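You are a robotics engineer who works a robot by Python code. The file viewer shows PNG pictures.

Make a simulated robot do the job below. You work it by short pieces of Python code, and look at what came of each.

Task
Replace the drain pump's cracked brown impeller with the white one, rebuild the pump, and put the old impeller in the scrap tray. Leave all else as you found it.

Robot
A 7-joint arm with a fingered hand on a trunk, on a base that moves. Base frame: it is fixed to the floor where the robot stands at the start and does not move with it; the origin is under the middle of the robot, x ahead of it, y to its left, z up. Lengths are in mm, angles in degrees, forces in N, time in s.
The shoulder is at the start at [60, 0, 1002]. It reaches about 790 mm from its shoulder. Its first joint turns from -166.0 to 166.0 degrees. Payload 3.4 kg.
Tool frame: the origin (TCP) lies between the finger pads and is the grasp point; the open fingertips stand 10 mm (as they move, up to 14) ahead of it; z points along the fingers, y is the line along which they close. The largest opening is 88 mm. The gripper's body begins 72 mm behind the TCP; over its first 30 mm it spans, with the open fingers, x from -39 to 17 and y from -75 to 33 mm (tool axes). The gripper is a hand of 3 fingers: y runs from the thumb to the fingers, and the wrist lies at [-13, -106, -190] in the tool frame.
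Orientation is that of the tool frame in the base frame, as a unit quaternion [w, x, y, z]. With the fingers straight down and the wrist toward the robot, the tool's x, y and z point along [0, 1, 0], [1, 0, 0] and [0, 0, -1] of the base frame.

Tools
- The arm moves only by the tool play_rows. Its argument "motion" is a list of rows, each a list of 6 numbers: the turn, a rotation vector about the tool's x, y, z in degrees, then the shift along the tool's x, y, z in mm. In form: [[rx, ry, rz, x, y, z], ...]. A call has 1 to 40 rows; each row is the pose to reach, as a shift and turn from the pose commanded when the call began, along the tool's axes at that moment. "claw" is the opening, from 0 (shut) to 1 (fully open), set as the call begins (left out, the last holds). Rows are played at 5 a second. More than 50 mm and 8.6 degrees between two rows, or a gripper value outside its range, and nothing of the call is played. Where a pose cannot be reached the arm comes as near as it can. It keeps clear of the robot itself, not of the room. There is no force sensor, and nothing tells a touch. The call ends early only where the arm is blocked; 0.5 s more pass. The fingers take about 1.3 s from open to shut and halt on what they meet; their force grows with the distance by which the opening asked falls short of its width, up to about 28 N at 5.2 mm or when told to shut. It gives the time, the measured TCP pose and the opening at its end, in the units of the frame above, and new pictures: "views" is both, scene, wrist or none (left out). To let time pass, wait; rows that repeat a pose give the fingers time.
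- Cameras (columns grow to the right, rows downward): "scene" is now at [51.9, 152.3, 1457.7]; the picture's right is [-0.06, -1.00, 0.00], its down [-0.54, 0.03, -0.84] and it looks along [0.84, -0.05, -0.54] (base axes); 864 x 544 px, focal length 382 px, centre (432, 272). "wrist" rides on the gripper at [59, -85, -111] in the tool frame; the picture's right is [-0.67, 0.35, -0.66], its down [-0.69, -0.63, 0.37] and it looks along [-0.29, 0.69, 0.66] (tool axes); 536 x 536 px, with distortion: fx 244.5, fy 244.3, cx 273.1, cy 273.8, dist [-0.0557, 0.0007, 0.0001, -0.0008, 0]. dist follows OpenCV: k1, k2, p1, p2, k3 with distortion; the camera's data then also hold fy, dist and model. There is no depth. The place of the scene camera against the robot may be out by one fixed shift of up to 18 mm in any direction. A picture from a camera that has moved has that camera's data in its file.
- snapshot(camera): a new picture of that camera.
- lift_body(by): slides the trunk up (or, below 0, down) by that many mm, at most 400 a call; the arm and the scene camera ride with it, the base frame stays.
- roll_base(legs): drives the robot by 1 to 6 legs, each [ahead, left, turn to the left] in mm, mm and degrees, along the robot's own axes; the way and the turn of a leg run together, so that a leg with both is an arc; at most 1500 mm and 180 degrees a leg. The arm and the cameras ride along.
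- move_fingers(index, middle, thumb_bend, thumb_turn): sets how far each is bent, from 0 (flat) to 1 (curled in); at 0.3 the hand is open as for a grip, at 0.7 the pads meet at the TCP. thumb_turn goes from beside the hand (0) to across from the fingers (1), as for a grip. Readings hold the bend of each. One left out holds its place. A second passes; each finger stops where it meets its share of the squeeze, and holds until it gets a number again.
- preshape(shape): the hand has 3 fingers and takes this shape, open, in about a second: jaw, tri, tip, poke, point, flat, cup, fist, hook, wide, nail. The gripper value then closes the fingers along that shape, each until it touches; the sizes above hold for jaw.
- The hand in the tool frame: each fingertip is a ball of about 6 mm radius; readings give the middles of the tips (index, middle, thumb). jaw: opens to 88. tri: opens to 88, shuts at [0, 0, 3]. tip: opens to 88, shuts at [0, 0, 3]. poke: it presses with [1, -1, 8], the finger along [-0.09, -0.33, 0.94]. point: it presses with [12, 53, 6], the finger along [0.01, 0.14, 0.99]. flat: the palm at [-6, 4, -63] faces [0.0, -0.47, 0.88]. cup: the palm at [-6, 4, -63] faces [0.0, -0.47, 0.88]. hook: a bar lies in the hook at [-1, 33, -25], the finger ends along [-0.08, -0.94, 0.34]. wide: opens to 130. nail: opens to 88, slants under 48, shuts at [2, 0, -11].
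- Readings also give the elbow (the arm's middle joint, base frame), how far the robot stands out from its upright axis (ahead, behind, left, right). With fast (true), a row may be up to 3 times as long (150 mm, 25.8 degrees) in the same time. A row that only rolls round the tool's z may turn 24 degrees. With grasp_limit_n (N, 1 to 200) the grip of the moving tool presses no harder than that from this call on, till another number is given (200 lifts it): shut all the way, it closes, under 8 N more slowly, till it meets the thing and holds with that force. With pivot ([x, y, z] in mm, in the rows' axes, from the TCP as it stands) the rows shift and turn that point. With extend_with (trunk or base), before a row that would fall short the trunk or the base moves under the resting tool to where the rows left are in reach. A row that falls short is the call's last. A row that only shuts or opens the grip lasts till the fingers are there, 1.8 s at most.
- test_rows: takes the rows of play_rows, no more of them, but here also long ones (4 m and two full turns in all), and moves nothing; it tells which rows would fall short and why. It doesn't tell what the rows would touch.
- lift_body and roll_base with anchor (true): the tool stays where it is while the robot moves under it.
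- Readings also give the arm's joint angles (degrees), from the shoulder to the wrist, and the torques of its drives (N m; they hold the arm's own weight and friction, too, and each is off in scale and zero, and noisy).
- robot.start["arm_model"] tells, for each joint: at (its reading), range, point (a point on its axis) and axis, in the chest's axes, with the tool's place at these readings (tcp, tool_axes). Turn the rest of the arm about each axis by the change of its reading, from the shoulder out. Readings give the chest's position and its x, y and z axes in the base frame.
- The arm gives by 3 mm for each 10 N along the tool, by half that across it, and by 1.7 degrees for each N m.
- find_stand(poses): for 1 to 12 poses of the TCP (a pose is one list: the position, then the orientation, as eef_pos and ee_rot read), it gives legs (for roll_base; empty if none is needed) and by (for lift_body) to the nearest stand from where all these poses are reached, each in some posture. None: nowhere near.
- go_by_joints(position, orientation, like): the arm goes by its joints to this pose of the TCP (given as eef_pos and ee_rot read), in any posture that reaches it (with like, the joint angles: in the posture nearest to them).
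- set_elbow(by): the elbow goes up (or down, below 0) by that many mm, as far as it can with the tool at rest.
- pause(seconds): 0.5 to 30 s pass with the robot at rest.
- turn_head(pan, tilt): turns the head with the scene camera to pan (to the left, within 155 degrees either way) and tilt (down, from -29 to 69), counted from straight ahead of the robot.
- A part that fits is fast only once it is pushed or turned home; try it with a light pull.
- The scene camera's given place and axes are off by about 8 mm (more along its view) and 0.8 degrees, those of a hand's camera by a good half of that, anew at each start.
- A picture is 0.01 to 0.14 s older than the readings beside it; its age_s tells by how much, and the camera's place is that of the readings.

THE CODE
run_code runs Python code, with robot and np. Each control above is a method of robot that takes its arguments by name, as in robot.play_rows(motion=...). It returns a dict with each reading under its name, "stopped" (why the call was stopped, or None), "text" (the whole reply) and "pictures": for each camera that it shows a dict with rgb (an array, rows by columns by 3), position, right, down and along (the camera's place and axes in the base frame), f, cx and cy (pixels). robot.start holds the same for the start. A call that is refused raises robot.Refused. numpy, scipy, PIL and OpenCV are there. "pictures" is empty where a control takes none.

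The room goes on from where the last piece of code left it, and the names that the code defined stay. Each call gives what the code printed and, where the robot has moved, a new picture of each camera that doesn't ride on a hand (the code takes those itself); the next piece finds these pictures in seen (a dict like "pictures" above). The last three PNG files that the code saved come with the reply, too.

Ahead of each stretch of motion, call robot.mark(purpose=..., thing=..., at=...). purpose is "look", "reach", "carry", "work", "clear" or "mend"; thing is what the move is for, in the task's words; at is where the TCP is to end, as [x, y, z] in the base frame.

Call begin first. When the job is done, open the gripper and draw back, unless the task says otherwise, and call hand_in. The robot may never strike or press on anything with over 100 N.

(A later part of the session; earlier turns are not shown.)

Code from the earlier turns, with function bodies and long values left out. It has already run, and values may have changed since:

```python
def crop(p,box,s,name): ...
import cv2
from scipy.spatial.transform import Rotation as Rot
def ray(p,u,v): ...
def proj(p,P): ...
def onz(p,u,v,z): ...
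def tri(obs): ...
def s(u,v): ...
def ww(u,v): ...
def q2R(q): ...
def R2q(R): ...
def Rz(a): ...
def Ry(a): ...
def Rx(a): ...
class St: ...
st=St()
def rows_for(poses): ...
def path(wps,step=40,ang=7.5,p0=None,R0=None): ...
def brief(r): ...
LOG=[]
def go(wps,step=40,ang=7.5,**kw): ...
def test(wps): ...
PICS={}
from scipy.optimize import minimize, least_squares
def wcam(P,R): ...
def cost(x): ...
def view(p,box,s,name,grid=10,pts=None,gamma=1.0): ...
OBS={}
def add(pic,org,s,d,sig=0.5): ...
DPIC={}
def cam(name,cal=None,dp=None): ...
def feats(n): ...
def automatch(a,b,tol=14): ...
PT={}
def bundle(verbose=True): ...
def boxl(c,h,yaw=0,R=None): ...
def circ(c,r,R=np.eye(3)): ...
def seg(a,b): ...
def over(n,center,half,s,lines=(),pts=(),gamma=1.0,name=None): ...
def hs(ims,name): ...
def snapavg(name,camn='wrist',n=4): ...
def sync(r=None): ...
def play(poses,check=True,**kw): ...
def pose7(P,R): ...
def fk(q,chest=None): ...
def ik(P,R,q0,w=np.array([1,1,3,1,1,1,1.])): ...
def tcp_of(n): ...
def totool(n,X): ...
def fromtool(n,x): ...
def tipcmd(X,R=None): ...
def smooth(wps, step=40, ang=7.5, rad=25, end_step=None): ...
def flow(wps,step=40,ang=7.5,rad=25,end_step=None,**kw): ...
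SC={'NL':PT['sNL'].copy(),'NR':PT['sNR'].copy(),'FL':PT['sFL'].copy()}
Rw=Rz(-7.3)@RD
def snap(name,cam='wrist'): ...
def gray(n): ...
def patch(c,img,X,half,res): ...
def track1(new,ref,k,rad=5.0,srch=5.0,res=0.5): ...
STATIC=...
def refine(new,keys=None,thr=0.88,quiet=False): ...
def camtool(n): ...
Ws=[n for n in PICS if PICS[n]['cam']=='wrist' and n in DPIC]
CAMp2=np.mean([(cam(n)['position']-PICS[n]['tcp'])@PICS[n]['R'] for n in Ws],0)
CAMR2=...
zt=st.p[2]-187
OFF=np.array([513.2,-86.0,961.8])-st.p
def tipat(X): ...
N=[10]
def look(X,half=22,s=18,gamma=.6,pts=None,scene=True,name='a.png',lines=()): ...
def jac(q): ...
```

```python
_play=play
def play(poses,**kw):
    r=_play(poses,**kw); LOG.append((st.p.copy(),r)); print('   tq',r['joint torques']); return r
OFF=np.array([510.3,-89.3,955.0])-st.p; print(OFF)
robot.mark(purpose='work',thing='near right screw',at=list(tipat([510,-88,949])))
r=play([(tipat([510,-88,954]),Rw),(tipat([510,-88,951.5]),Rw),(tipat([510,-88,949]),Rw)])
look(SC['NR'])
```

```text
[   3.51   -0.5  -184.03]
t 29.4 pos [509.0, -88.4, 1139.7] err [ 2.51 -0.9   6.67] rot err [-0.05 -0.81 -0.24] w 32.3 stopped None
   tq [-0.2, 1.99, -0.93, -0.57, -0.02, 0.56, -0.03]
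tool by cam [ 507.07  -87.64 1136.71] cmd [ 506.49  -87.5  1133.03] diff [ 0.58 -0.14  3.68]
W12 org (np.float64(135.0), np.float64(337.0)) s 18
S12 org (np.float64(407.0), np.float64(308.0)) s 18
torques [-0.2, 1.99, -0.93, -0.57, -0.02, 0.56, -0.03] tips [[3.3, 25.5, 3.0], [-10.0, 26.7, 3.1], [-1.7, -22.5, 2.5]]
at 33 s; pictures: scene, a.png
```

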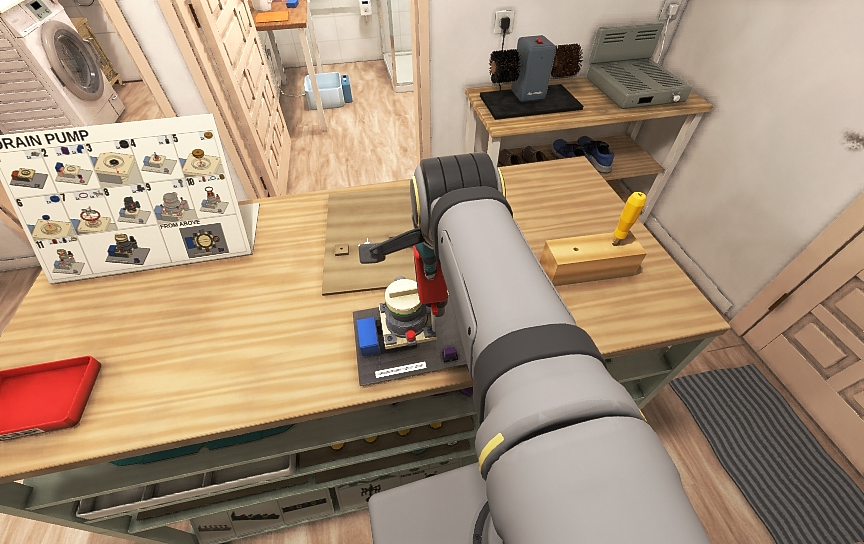

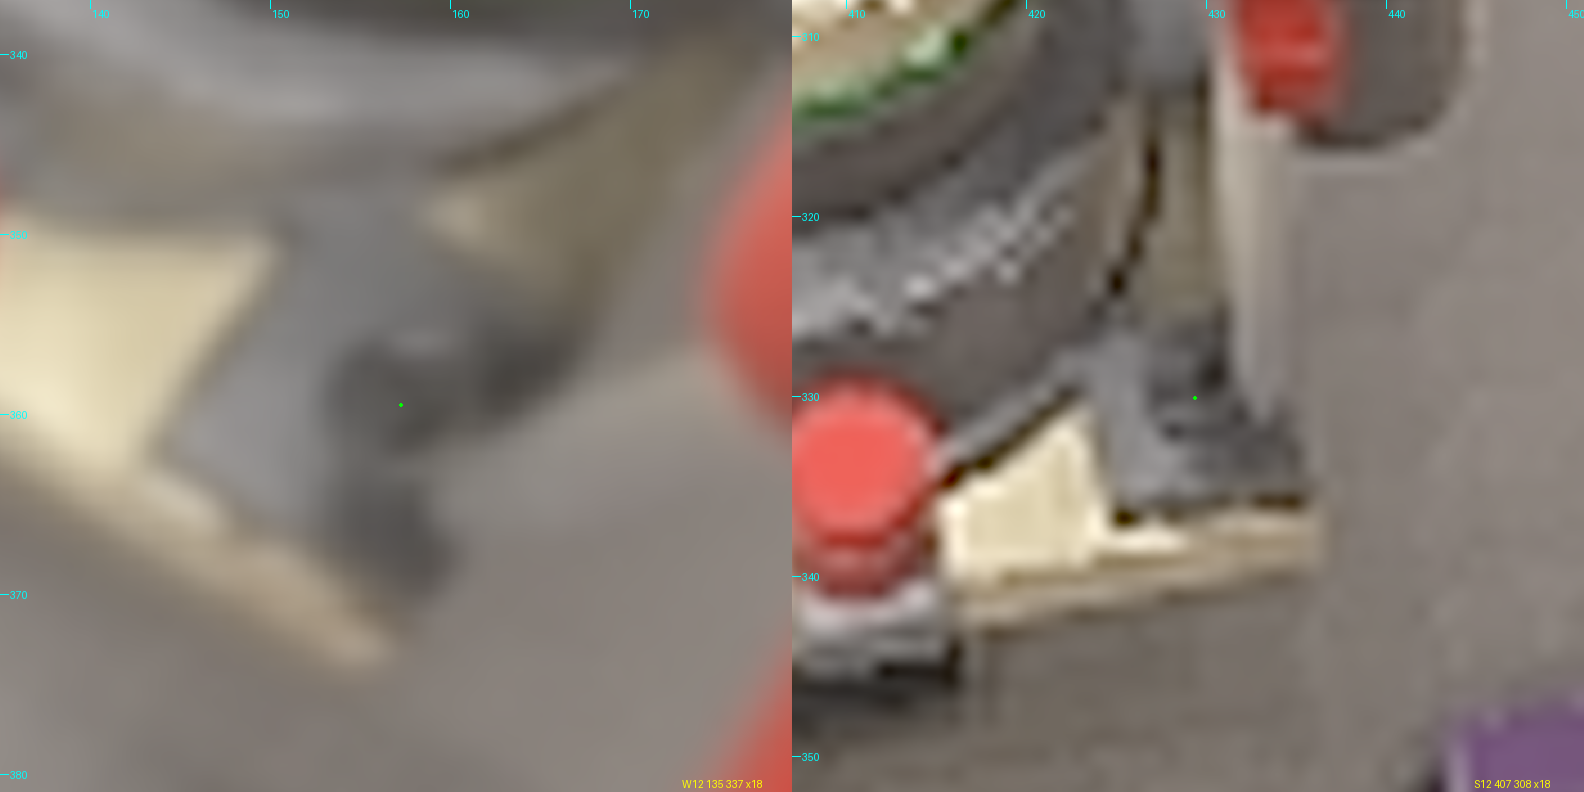

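```python
robot.mark(purpose='mend',thing='near right screw',at=[506.8,-86,1143])
r=play([(np.array([506.5,-87.5,1138.]),Rw),(np.array([506.5,-87.5,1143.]),Rw)])
look(SC['NR'])
hs([over(n,[200,340],(55,45),5,gamma=.7) for n in ('W11','W12','W13')],'b.png')
```

```text
t 34.3 pos [508.5, -87.7, 1143.2] err [ 2.  -0.2  0.2] rot err [-0.02 -0.32 -0.16] w 32.4 stopped None
   tq [-0.06, -1.02, -2.1, -6.46, 0.08, -0.68, 0.1]
tool by cam [ 507.1   -87.52 1141.86] cmd [ 506.5  -87.5 1143. ] diff [ 0.6  -0.02 -1.14]
W13 org (np.float64(134.0), np.float64(338.0)) s 18
S13 org (np.float64(407.0), np.float64(308.0)) s 18
torques [-0.06, -1.02, -2.1, -6.46, 0.08, -0.68, 0.1] tips [[3.3, 25.5, 3.0], [-10.0, 26.7, 3.1], [-1.8, -22.2, 1.5]]
W11 org (np.int64(145), np.int64(295)) s 5
W12 org (np.int64(145), np.int64(295)) s 5
W13 org (np.int64(145), np.int64(295)) s 5
at 34 s; pictures: scene, a.png, b.png
```

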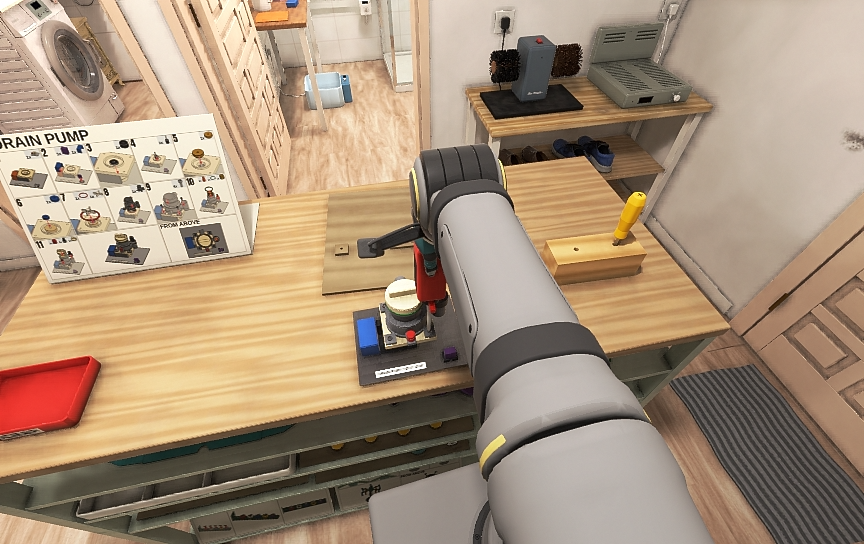

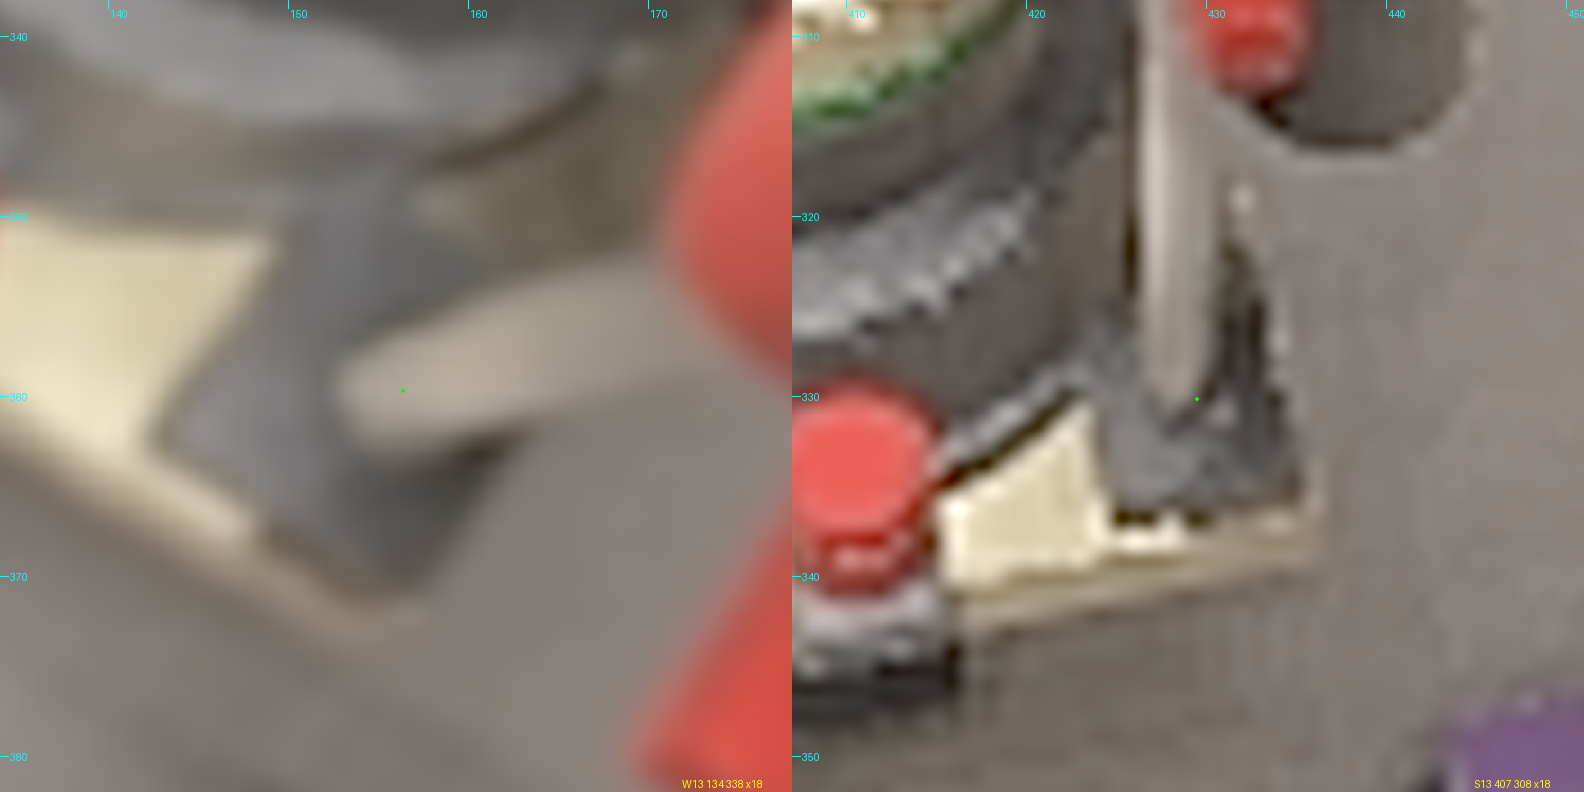

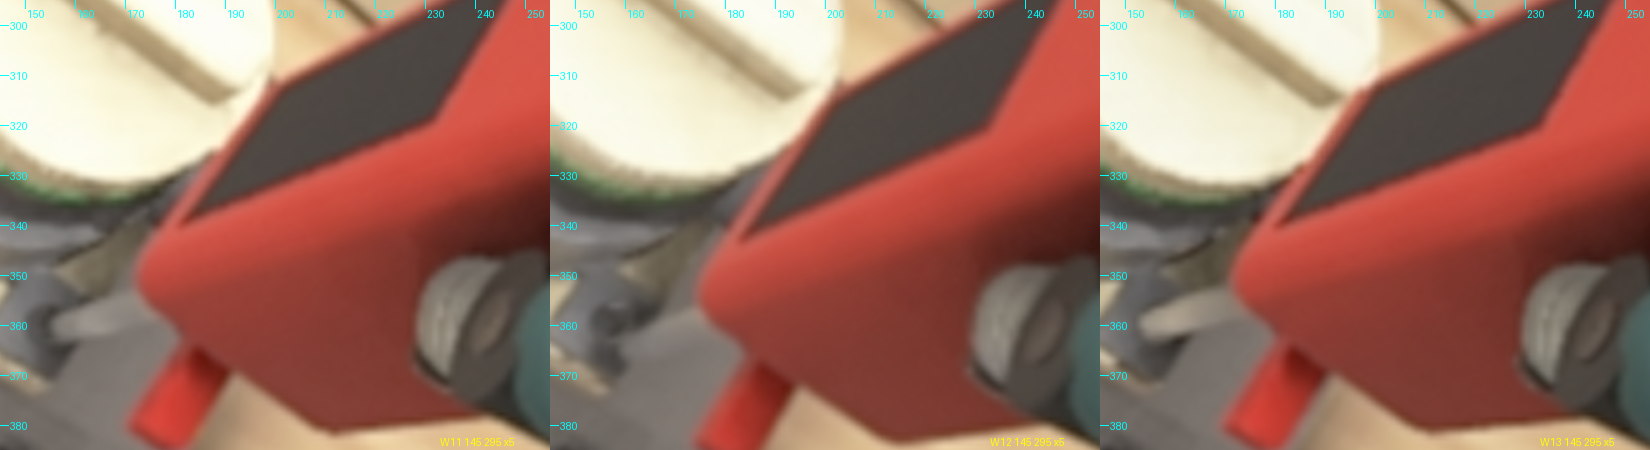

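```python
print(tri([(cam('W13'),153.9,359.8),(cam('S13'),428.4,330.0)]))
for z in (953,955,957): print(onz(cam('W13'),153.9,359.8,z),onz(cam('S13'),428.4,330.0,z))
def bitl(X,ax=np.array([0,0,1.]),r=3.0):
    X=np.array(X,float); return circ(X+5*ax,r)+circ(X,0.8)+seg(X,X+90*ax)+circ(X+40*ax,r)
X=np.array([507.0,-85,957])
hs([over(n,SC['NR']+[0,0,20],22,18,bitl(X),pts=[SC['NR']],gamma=.7) for n in ('W13','S13')],'a.png')
hs([over(n,SC['NR'],10,22,circ(SC['NR']-[0,0,0],3.5)+circ(SC['NR']-[0,0,2.8],4),pts=[SC['NR']],gamma=.6) for n in ('W0','W10','S3','S6')],'b.png')
hs([over(n,SC['NL'],10,22,circ(SC['NL']-[0,0,0],3.5)+circ(SC['NL']-[0,0,2.8],4),pts=[SC['NL']],gamma=.6) for n in ('W2','W10','W13','S6')],'c.png')
```

```text
(array([507.67, -84.91, 959.09]), [0.5, 0.5])
[509.04 -85.72 953.  ] [511.53 -86.31 953.  ]
[508.55 -85.29 955.  ] [510.31 -86.01 955.  ]
[508.07 -84.86 957.  ] [509.1  -85.71 957.  ]
W13 org (np.float64(141.0), np.float64(335.0)) s 18
S13 org (np.float64(407.0), np.float64(302.0)) s 18
W0 org (np.float64(196.0), np.float64(275.0)) s 22
W10 org (np.float64(144.0), np.float64(354.0)) s 22
S3 org (np.float64(553.0), np.float64(370.0)) s 22
S6 org (np.float64(419.0), np.float64(320.0)) s 22
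W2 org (np.float64(200.0), np.float64(453.0)) s 22
W10 org (np.float64(88.0), np.float64(319.0)) s 22
W13 org (np.float64(90.0), np.float64(313.0)) s 22
S6 org (np.float64(379.0), np.float64(328.0)) s 22
at 34 s; pictures: a.png, b.png, c.png
```

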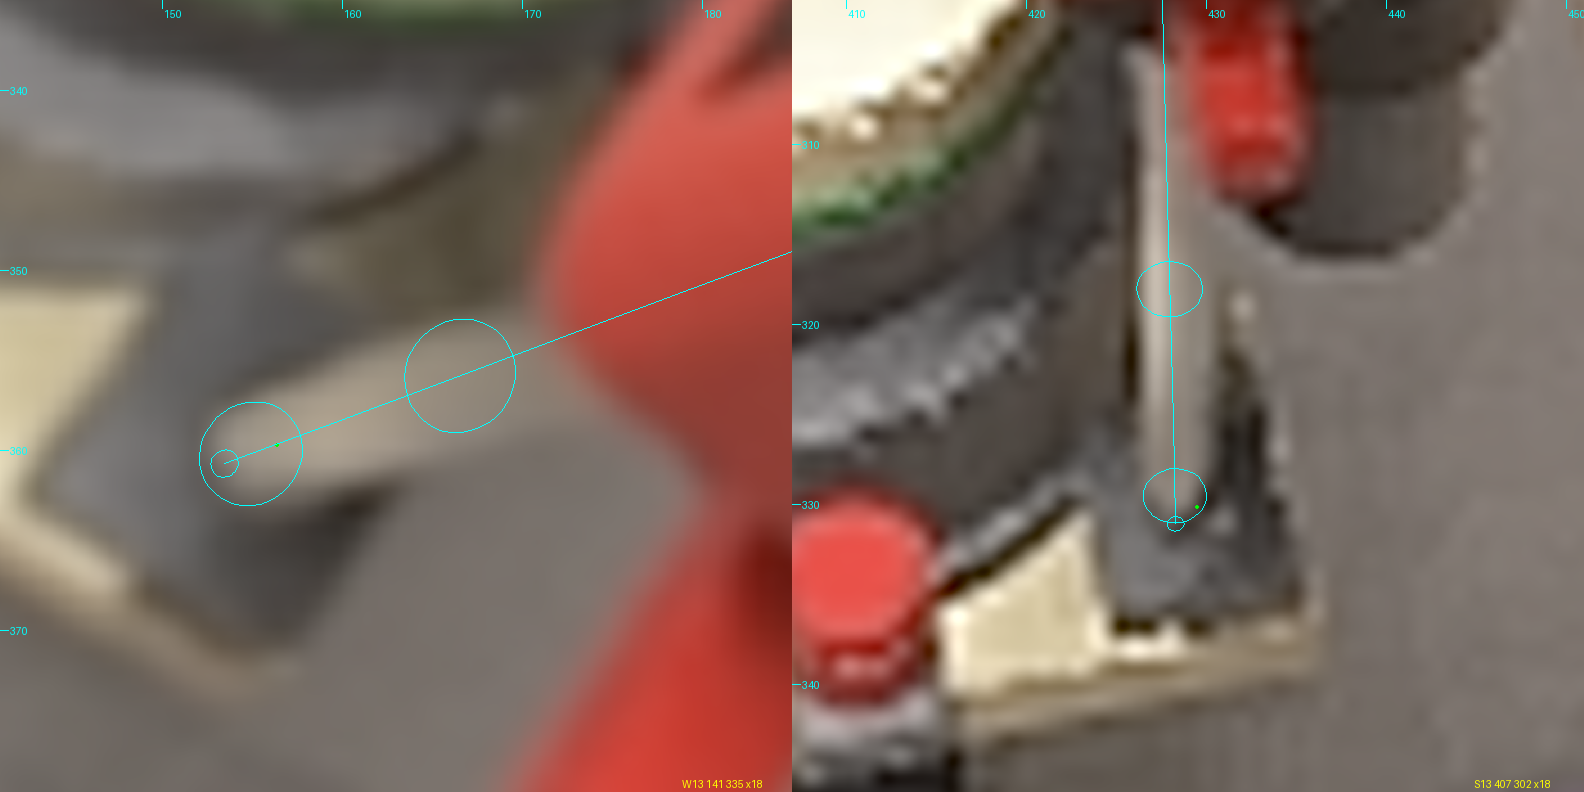

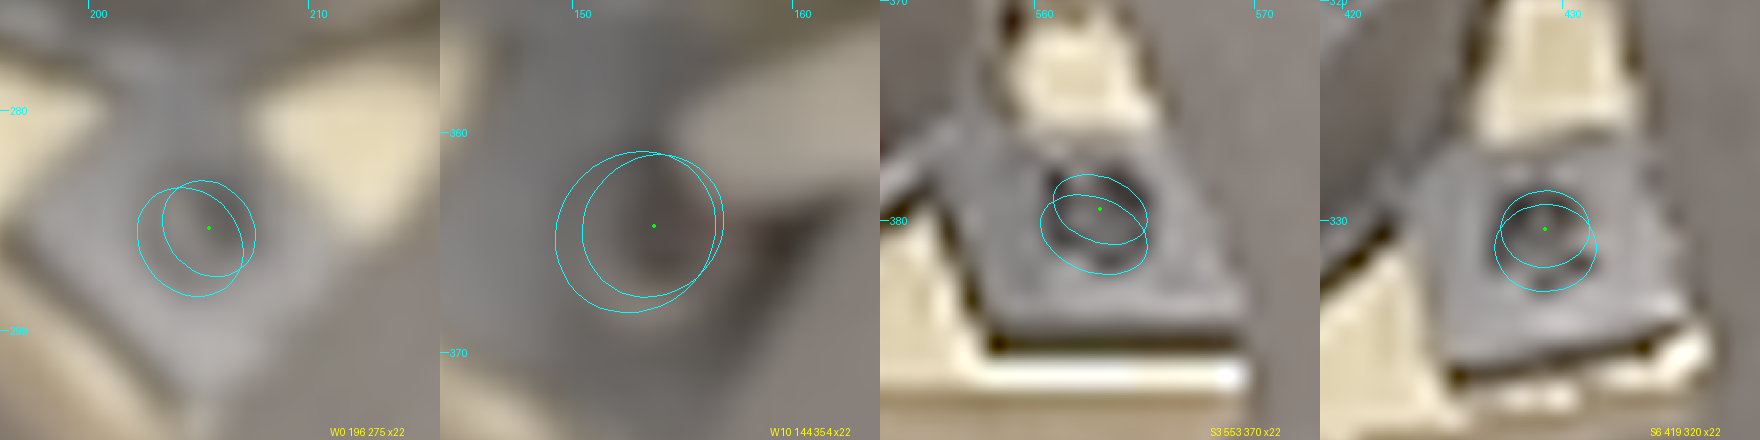

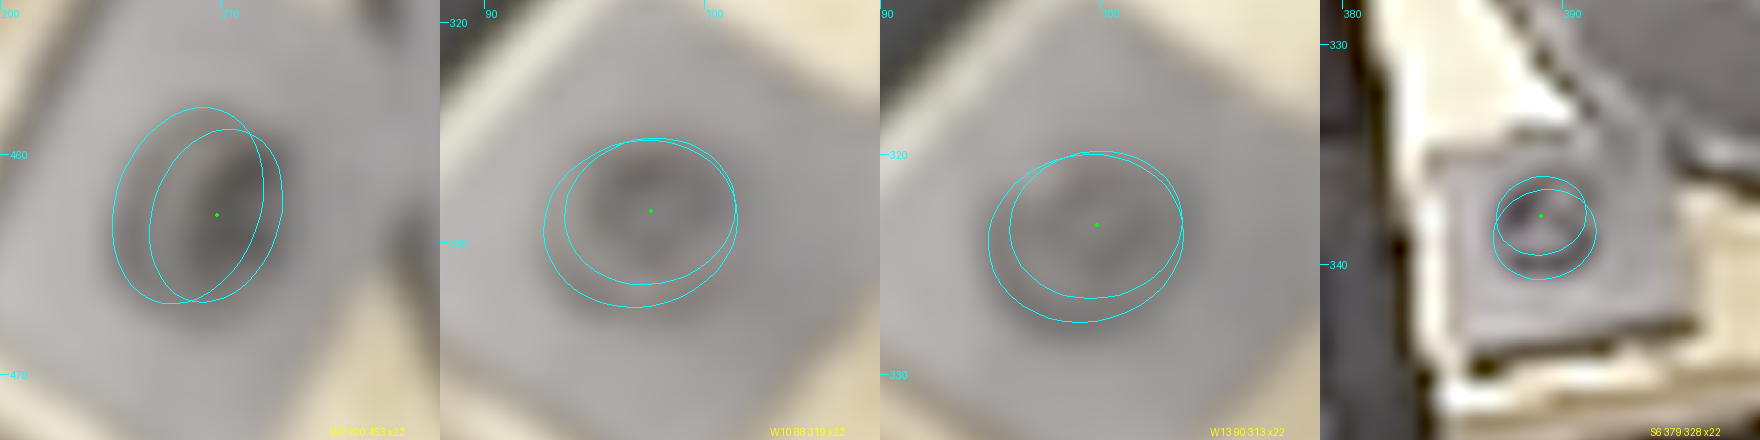

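```python
robot.mark(purpose='mend',thing='near right screw',at=[508.3,-90.1,1142.5])
r=play([(np.array([508.3,-90.1,1142.5]),Rw)])
X=np.array([510,-88,956.8])
look(SC['NR'],lines=bitl(X))
```

```text
t 35.0 pos [509.6, -90.4, 1143.4] err [ 1.3 -0.3  0.9] rot err [-0.02 -0.32 -0.24] w 32.4 stopped None
   tq [-0.03, -0.41, -2.24, -6.14, 0.11, -0.8, 0.08]
tool by cam [ 509.59  -90.43 1142.94] cmd [ 508.3  -90.1 1142.5] diff [ 1.29 -0.33  0.44]
W14 org (np.float64(131.0), np.float64(339.0)) s 18
S14 org (np.float64(407.0), np.float64(308.0)) s 18
torques [-0.03, -0.41, -2.24, -6.14, 0.11, -0.8, 0.08] tips [[3.3, 25.5, 3.0], [-10.0, 26.7, 3.1], [-1.8, -22.2, 1.5]]
at 35 s; pictures: scene, a.png
```

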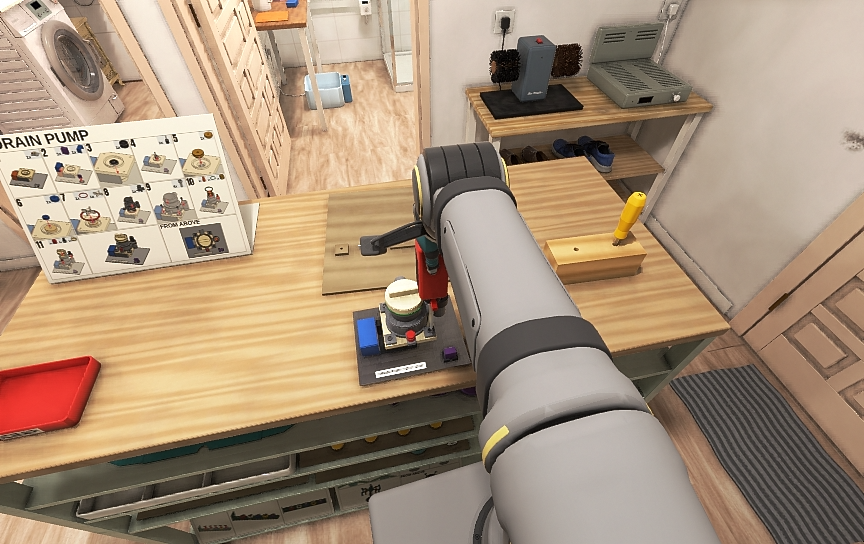

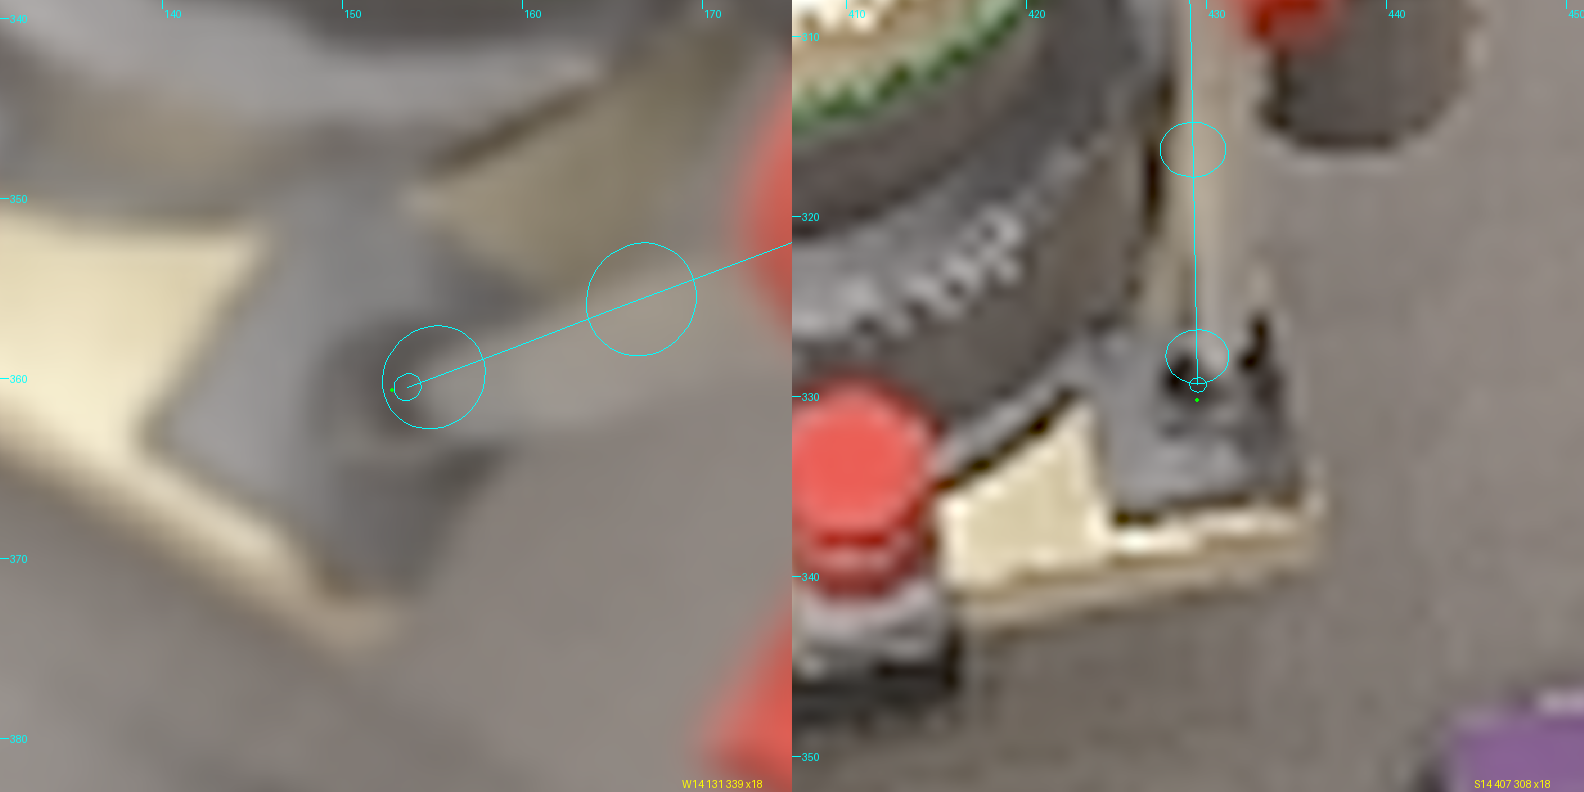

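```python
zt=957.8
a=onz(cam('W14'),155.3,360.6,zt); b=onz(cam('S14'),430.5,328.6,zt); print(a,b)
tipnow=(2*a+b)/3; d=np.array([510.05,-87.95,zt])-tipnow; print(d)
P1=st.p+d
robot.mark(purpose='work',thing='near right screw',at=list(P1-[0,0,4]))
r=play([(P1,Rw),(P1-[0,0,1],Rw),(P1-[0,0,2],Rw),(P1-[0,0,3],Rw),(P1-[0,0,4],Rw)])
X=np.array([510.05,-87.95,953.8])
look(SC['NR'],lines=bitl(X))
```

```text
[510.49 -89.4  957.8 ] [510.47 -89.83 957.8 ]
[-0.43  1.6   0.  ]
t 36.5 pos [509.8, -88.6, 1139.1] err [ 1.93 -0.1   0.6 ] rot err [-0.02 -0.32 -0.24] w 32.1 stopped None
   tq [-0.18, -0.49, -2.22, -5.97, 0.16, -0.84, 0.05]
tool by cam [ 509.2   -88.72 1138.62] cmd [ 507.87  -88.5  1138.5 ] diff [ 1.33 -0.22  0.12]
W15 org (np.float64(133.0), np.float64(339.0)) s 18
S15 org (np.float64(407.0), np.float64(308.0)) s 18
torques [-0.18, -0.49, -2.22, -5.97, 0.16, -0.84, 0.05] tips [[3.3, 25.5, 3.0], [-10.0, 26.7, 3.1], [1.3, -22.5, 2.3]]
at 36 s; pictures: scene, a.png
```

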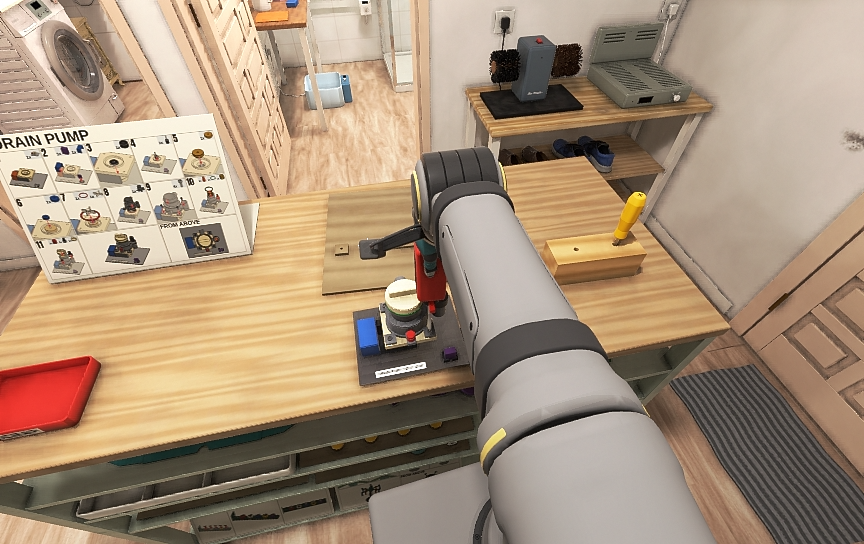

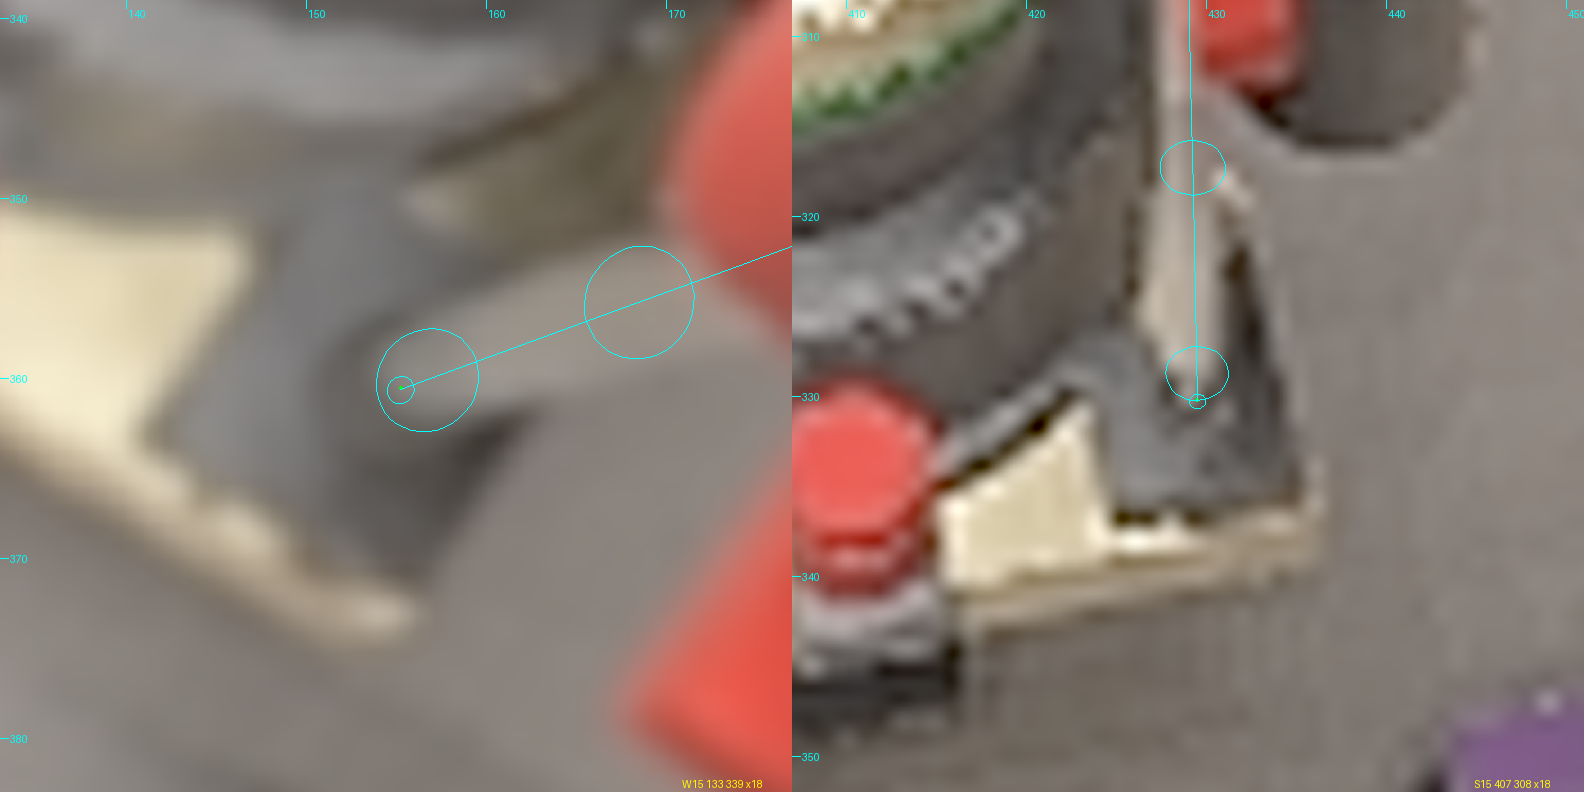

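```python
P2=st.p.copy()
robot.mark(purpose='work',thing='near right screw',at=list(P2-[0,0,3]))
r=play([(P2-[0,0,1],Rw),(P2-[0,0,2],Rw),(P2-[0,0,3],Rw),(P2-[0,0,3],Rw)])
look(SC['NR'],lines=bitl(X))
hs([over(n,[215,335],(70,60),4,gamma=.7) for n in ('W14','W15','W16')],'b.png')
```

```text
t 37.3 pos [510.5, -87.4, 1135.2] err [ 2.63  1.1  -0.3 ] rot err [-0.03 -0.49 -0.24] w 32.1 stopped None
   tq [-0.29, -0.45, -1.85, -4.93, 0.1, -0.58, 0.05]
tool by cam [ 508.43  -88.41 1136.4 ] cmd [ 507.87  -88.5  1135.5 ] diff [0.57 0.09 0.9 ]
W16 org (np.float64(134.0), np.float64(338.0)) s 18
S16 org (np.float64(407.0), np.float64(308.0)) s 18
torques [-0.29, -0.45, -1.85, -4.93, 0.1, -0.58, 0.05] tips [[3.3, 25.5, 3.0], [-10.0, 26.7, 3.1], [-0.6, -22.0, 2.4]]
W14 org (np.int64(145), np.int64(275)) s 4
W15 org (np.int64(145), np.int64(275)) s 4
W16 org (np.int64(145), np.int64(275)) s 4
at 37 s; pictures: scene, a.png, b.png
```

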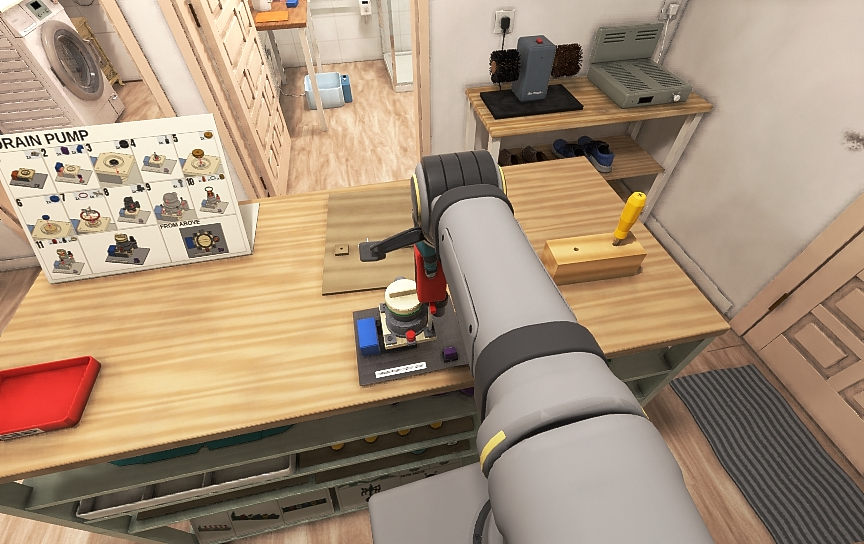

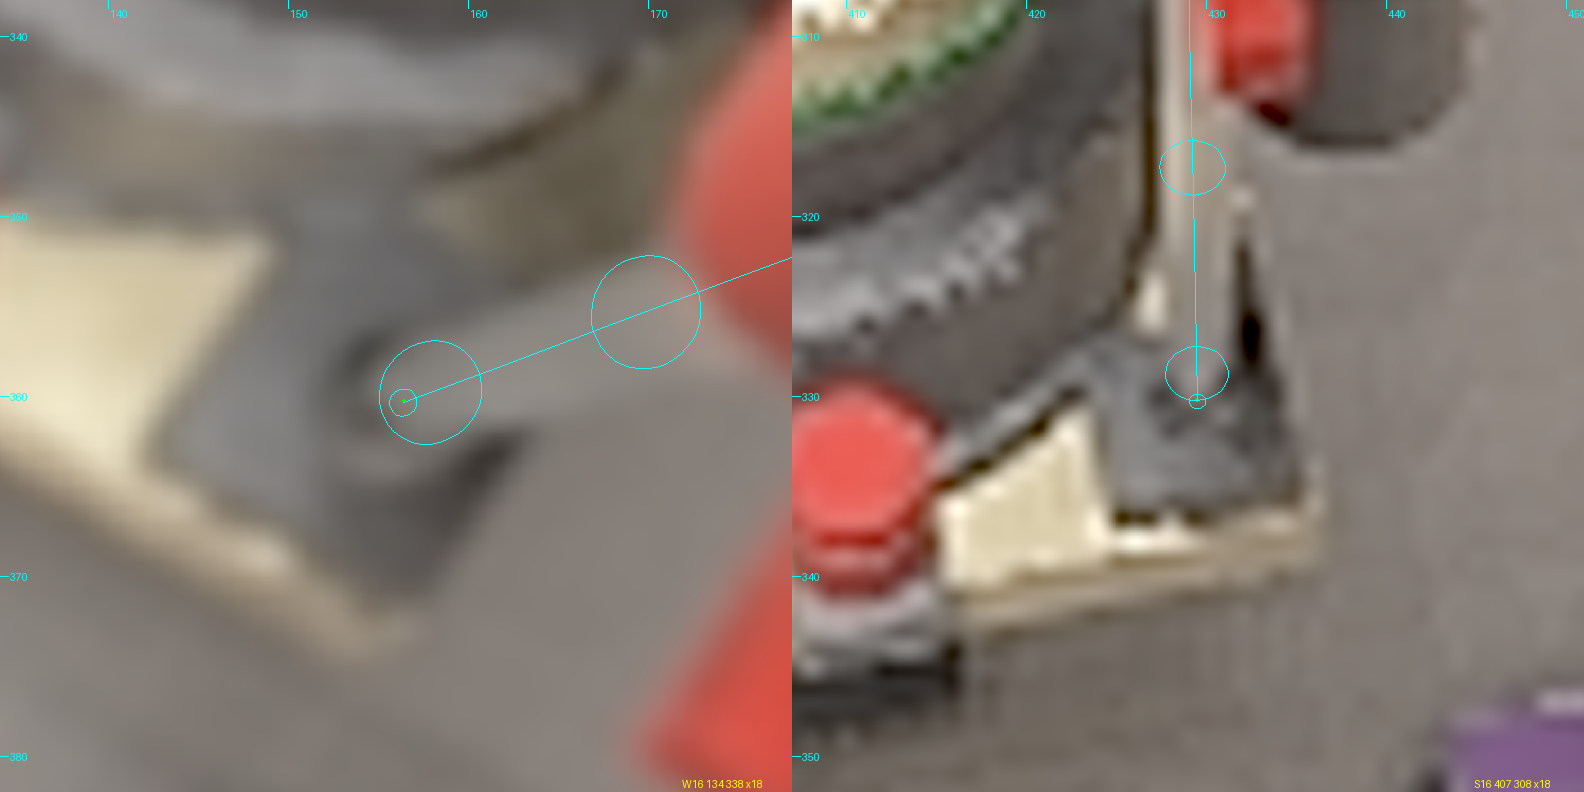

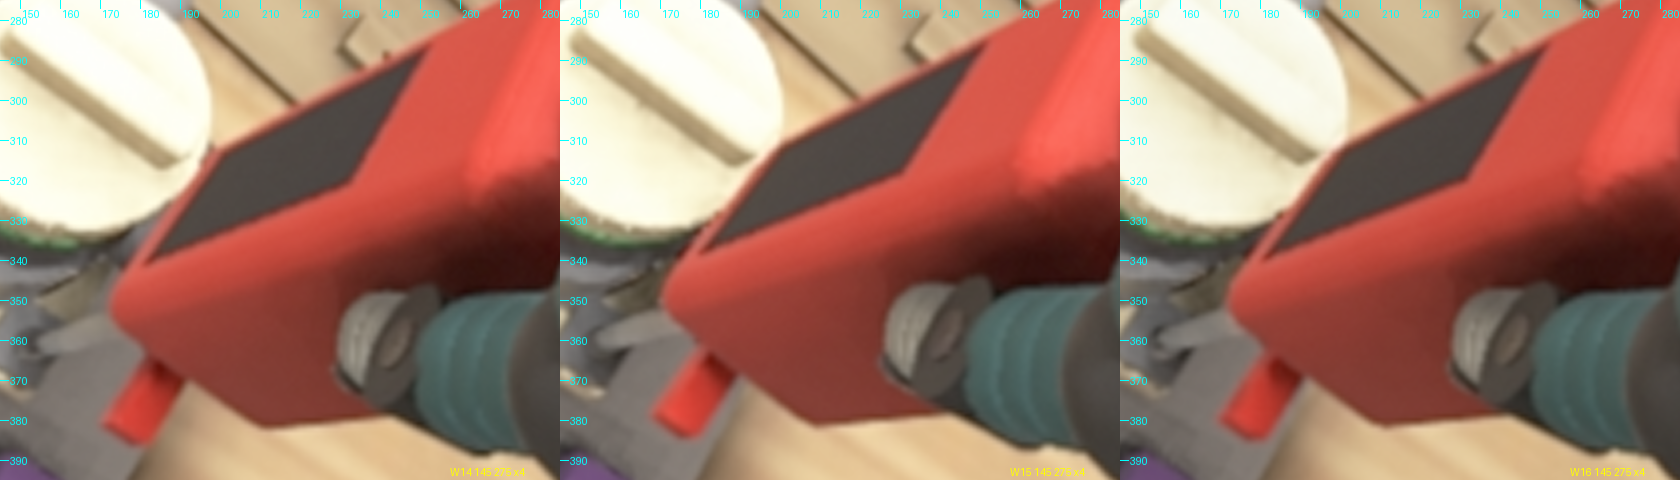

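```python
P2=st.p.copy()
robot.mark(purpose='work',thing='near right screw',at=list(P2-[0,0,3]))
r=play([(P2-[0,0,1.5],Rw),(P2-[0,0,3],Rw),(P2-[0,0,3],Rw)])
for i in range(4):
    q=robot.snapshot(camera='wrist'); PICS['t%d'%i]=dict(q['pictures']['wrist'],cam='wrist'); print(q['text'][:60],q.get('taken'))
look(SC['NR'],lines=bitl(X))
hs([over(n,[170,355],(30,30),6,gamma=.6) for n in ('t0','t1','t2','t3','W17')],'b.png')
```

```text
t 38.2 pos [509.2, -87.9, 1135.9] err [1.33 0.6  3.4 ] rot err [-0.04 -0.65 -0.08] w 32.1 stopped None
   tq [-0.27, 1.25, -1.42, -2.95, 0.11, -0.02, 0.08]
taken 
taken 
taken 
taken 
tool by cam [ 508.29  -87.89 1136.25] cmd [ 507.87  -88.5  1132.5 ] diff [0.42 0.61 3.75]
W17 org (np.float64(134.0), np.float64(339.0)) s 18
S17 org (np.float64(407.0), np.float64(308.0)) s 18
torques [-0.27, 1.25, -1.42, -2.95, 0.11, -0.02, 0.08] tips [[3.3, 25.5, 3.0], [-9.0, 27.1, 2.7], [-3.3, -21.5, 2.0]]
t0 org (np.int64(140), np.int64(325)) s 6
t1 org (np.int64(140), np.int64(325)) s 6
t2 org (np.int64(140), np.int64(325)) s 6
t3 org (np.int64(140), np.int64(325)) s 6
W17 org (np.int64(140), np.int64(325)) s 6
at 39 s; pictures: scene, a.png, b.png
```

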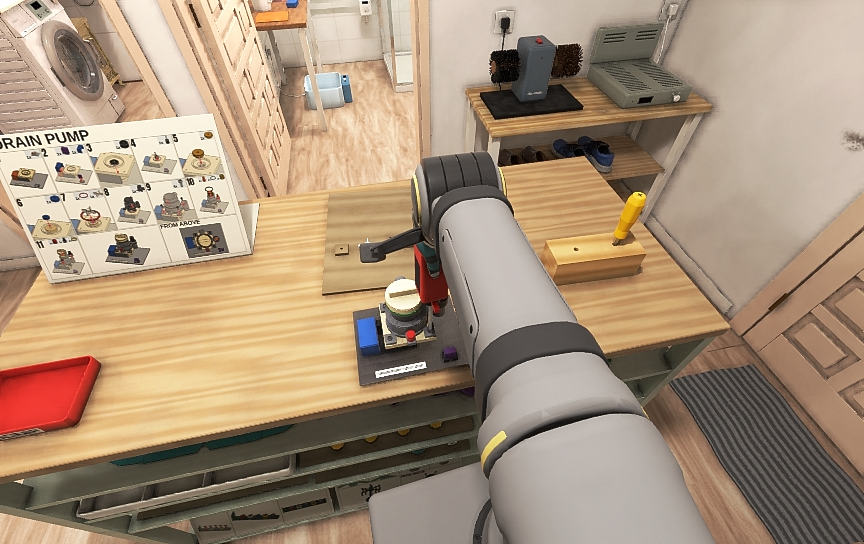

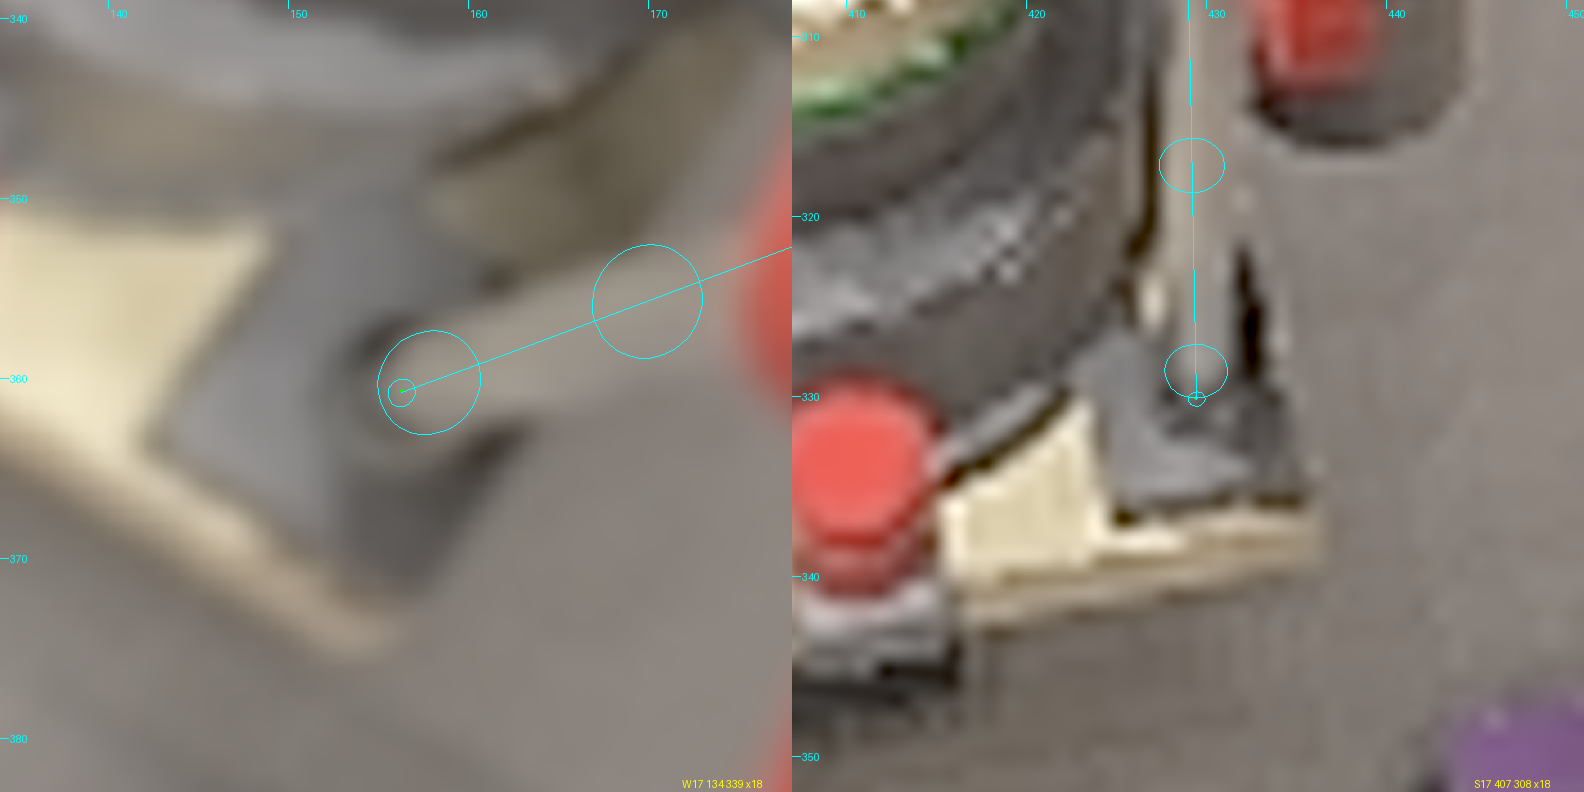

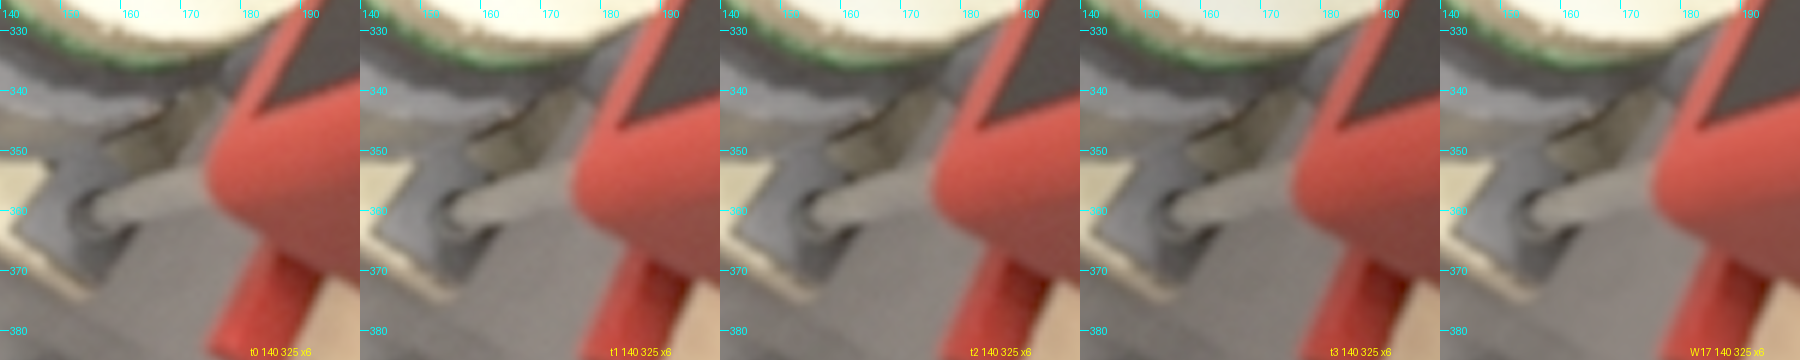

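```python
r=robot.pause(seconds=1.5); st.last=r; brief(r); print(r['joint torques'],r['fingertips'])
look(SC['NR'],lines=bitl(X))
hs([over(n,[215,335],(70,60),4,gamma=.7) for n in ('W16','W17','W18')],'b.png')
hs([over(n,SC['NR']+[0,0,120],(35,65),6,gamma=.7) for n in ('S16','S17','S18')],'c.png')
```

```text
t 40.1 pos [509.3, -87.6, 1136.1] err [1.43 0.9  3.6 ] rot err [-0.13 -0.72  0.49] w 31.1 stopped None
[0.53, 1.27, -1.2, -2.55, 0.1, 0.26, 0.27] [[5.0, 25.7, 3.3], [-9.0, 27.1, 2.7], [-0.5, -23.1, 2.1]]
tool by cam [ 508.6   -87.77 1136.47] cmd [ 507.87  -88.5  1132.5 ] diff [0.74 0.73 3.97]
W18 org (np.float64(134.0), np.float64(339.0)) s 18
S18 org (np.float64(407.0), np.float64(308.0)) s 18
torques [0.53, 1.27, -1.2, -2.55, 0.1, 0.26, 0.27] tips [[5.0, 25.7, 3.3], [-9.0, 27.1, 2.7], [-0.5, -23.1, 2.1]]
W16 org (np.int64(145), np.int64(275)) s 4
W17 org (np.int64(145), np.int64(275)) s 4
W18 org (np.int64(145), np.int64(275)) s 4
S16 org (np.float64(394.0), np.float64(222.0)) s 6
S17 org (np.float64(394.0), np.float64(222.0)) s 6
S18 org (np.float64(393.0), np.float64(222.0)) s 6
at 40 s; pictures: scene, a.png, b.png, c.png
```

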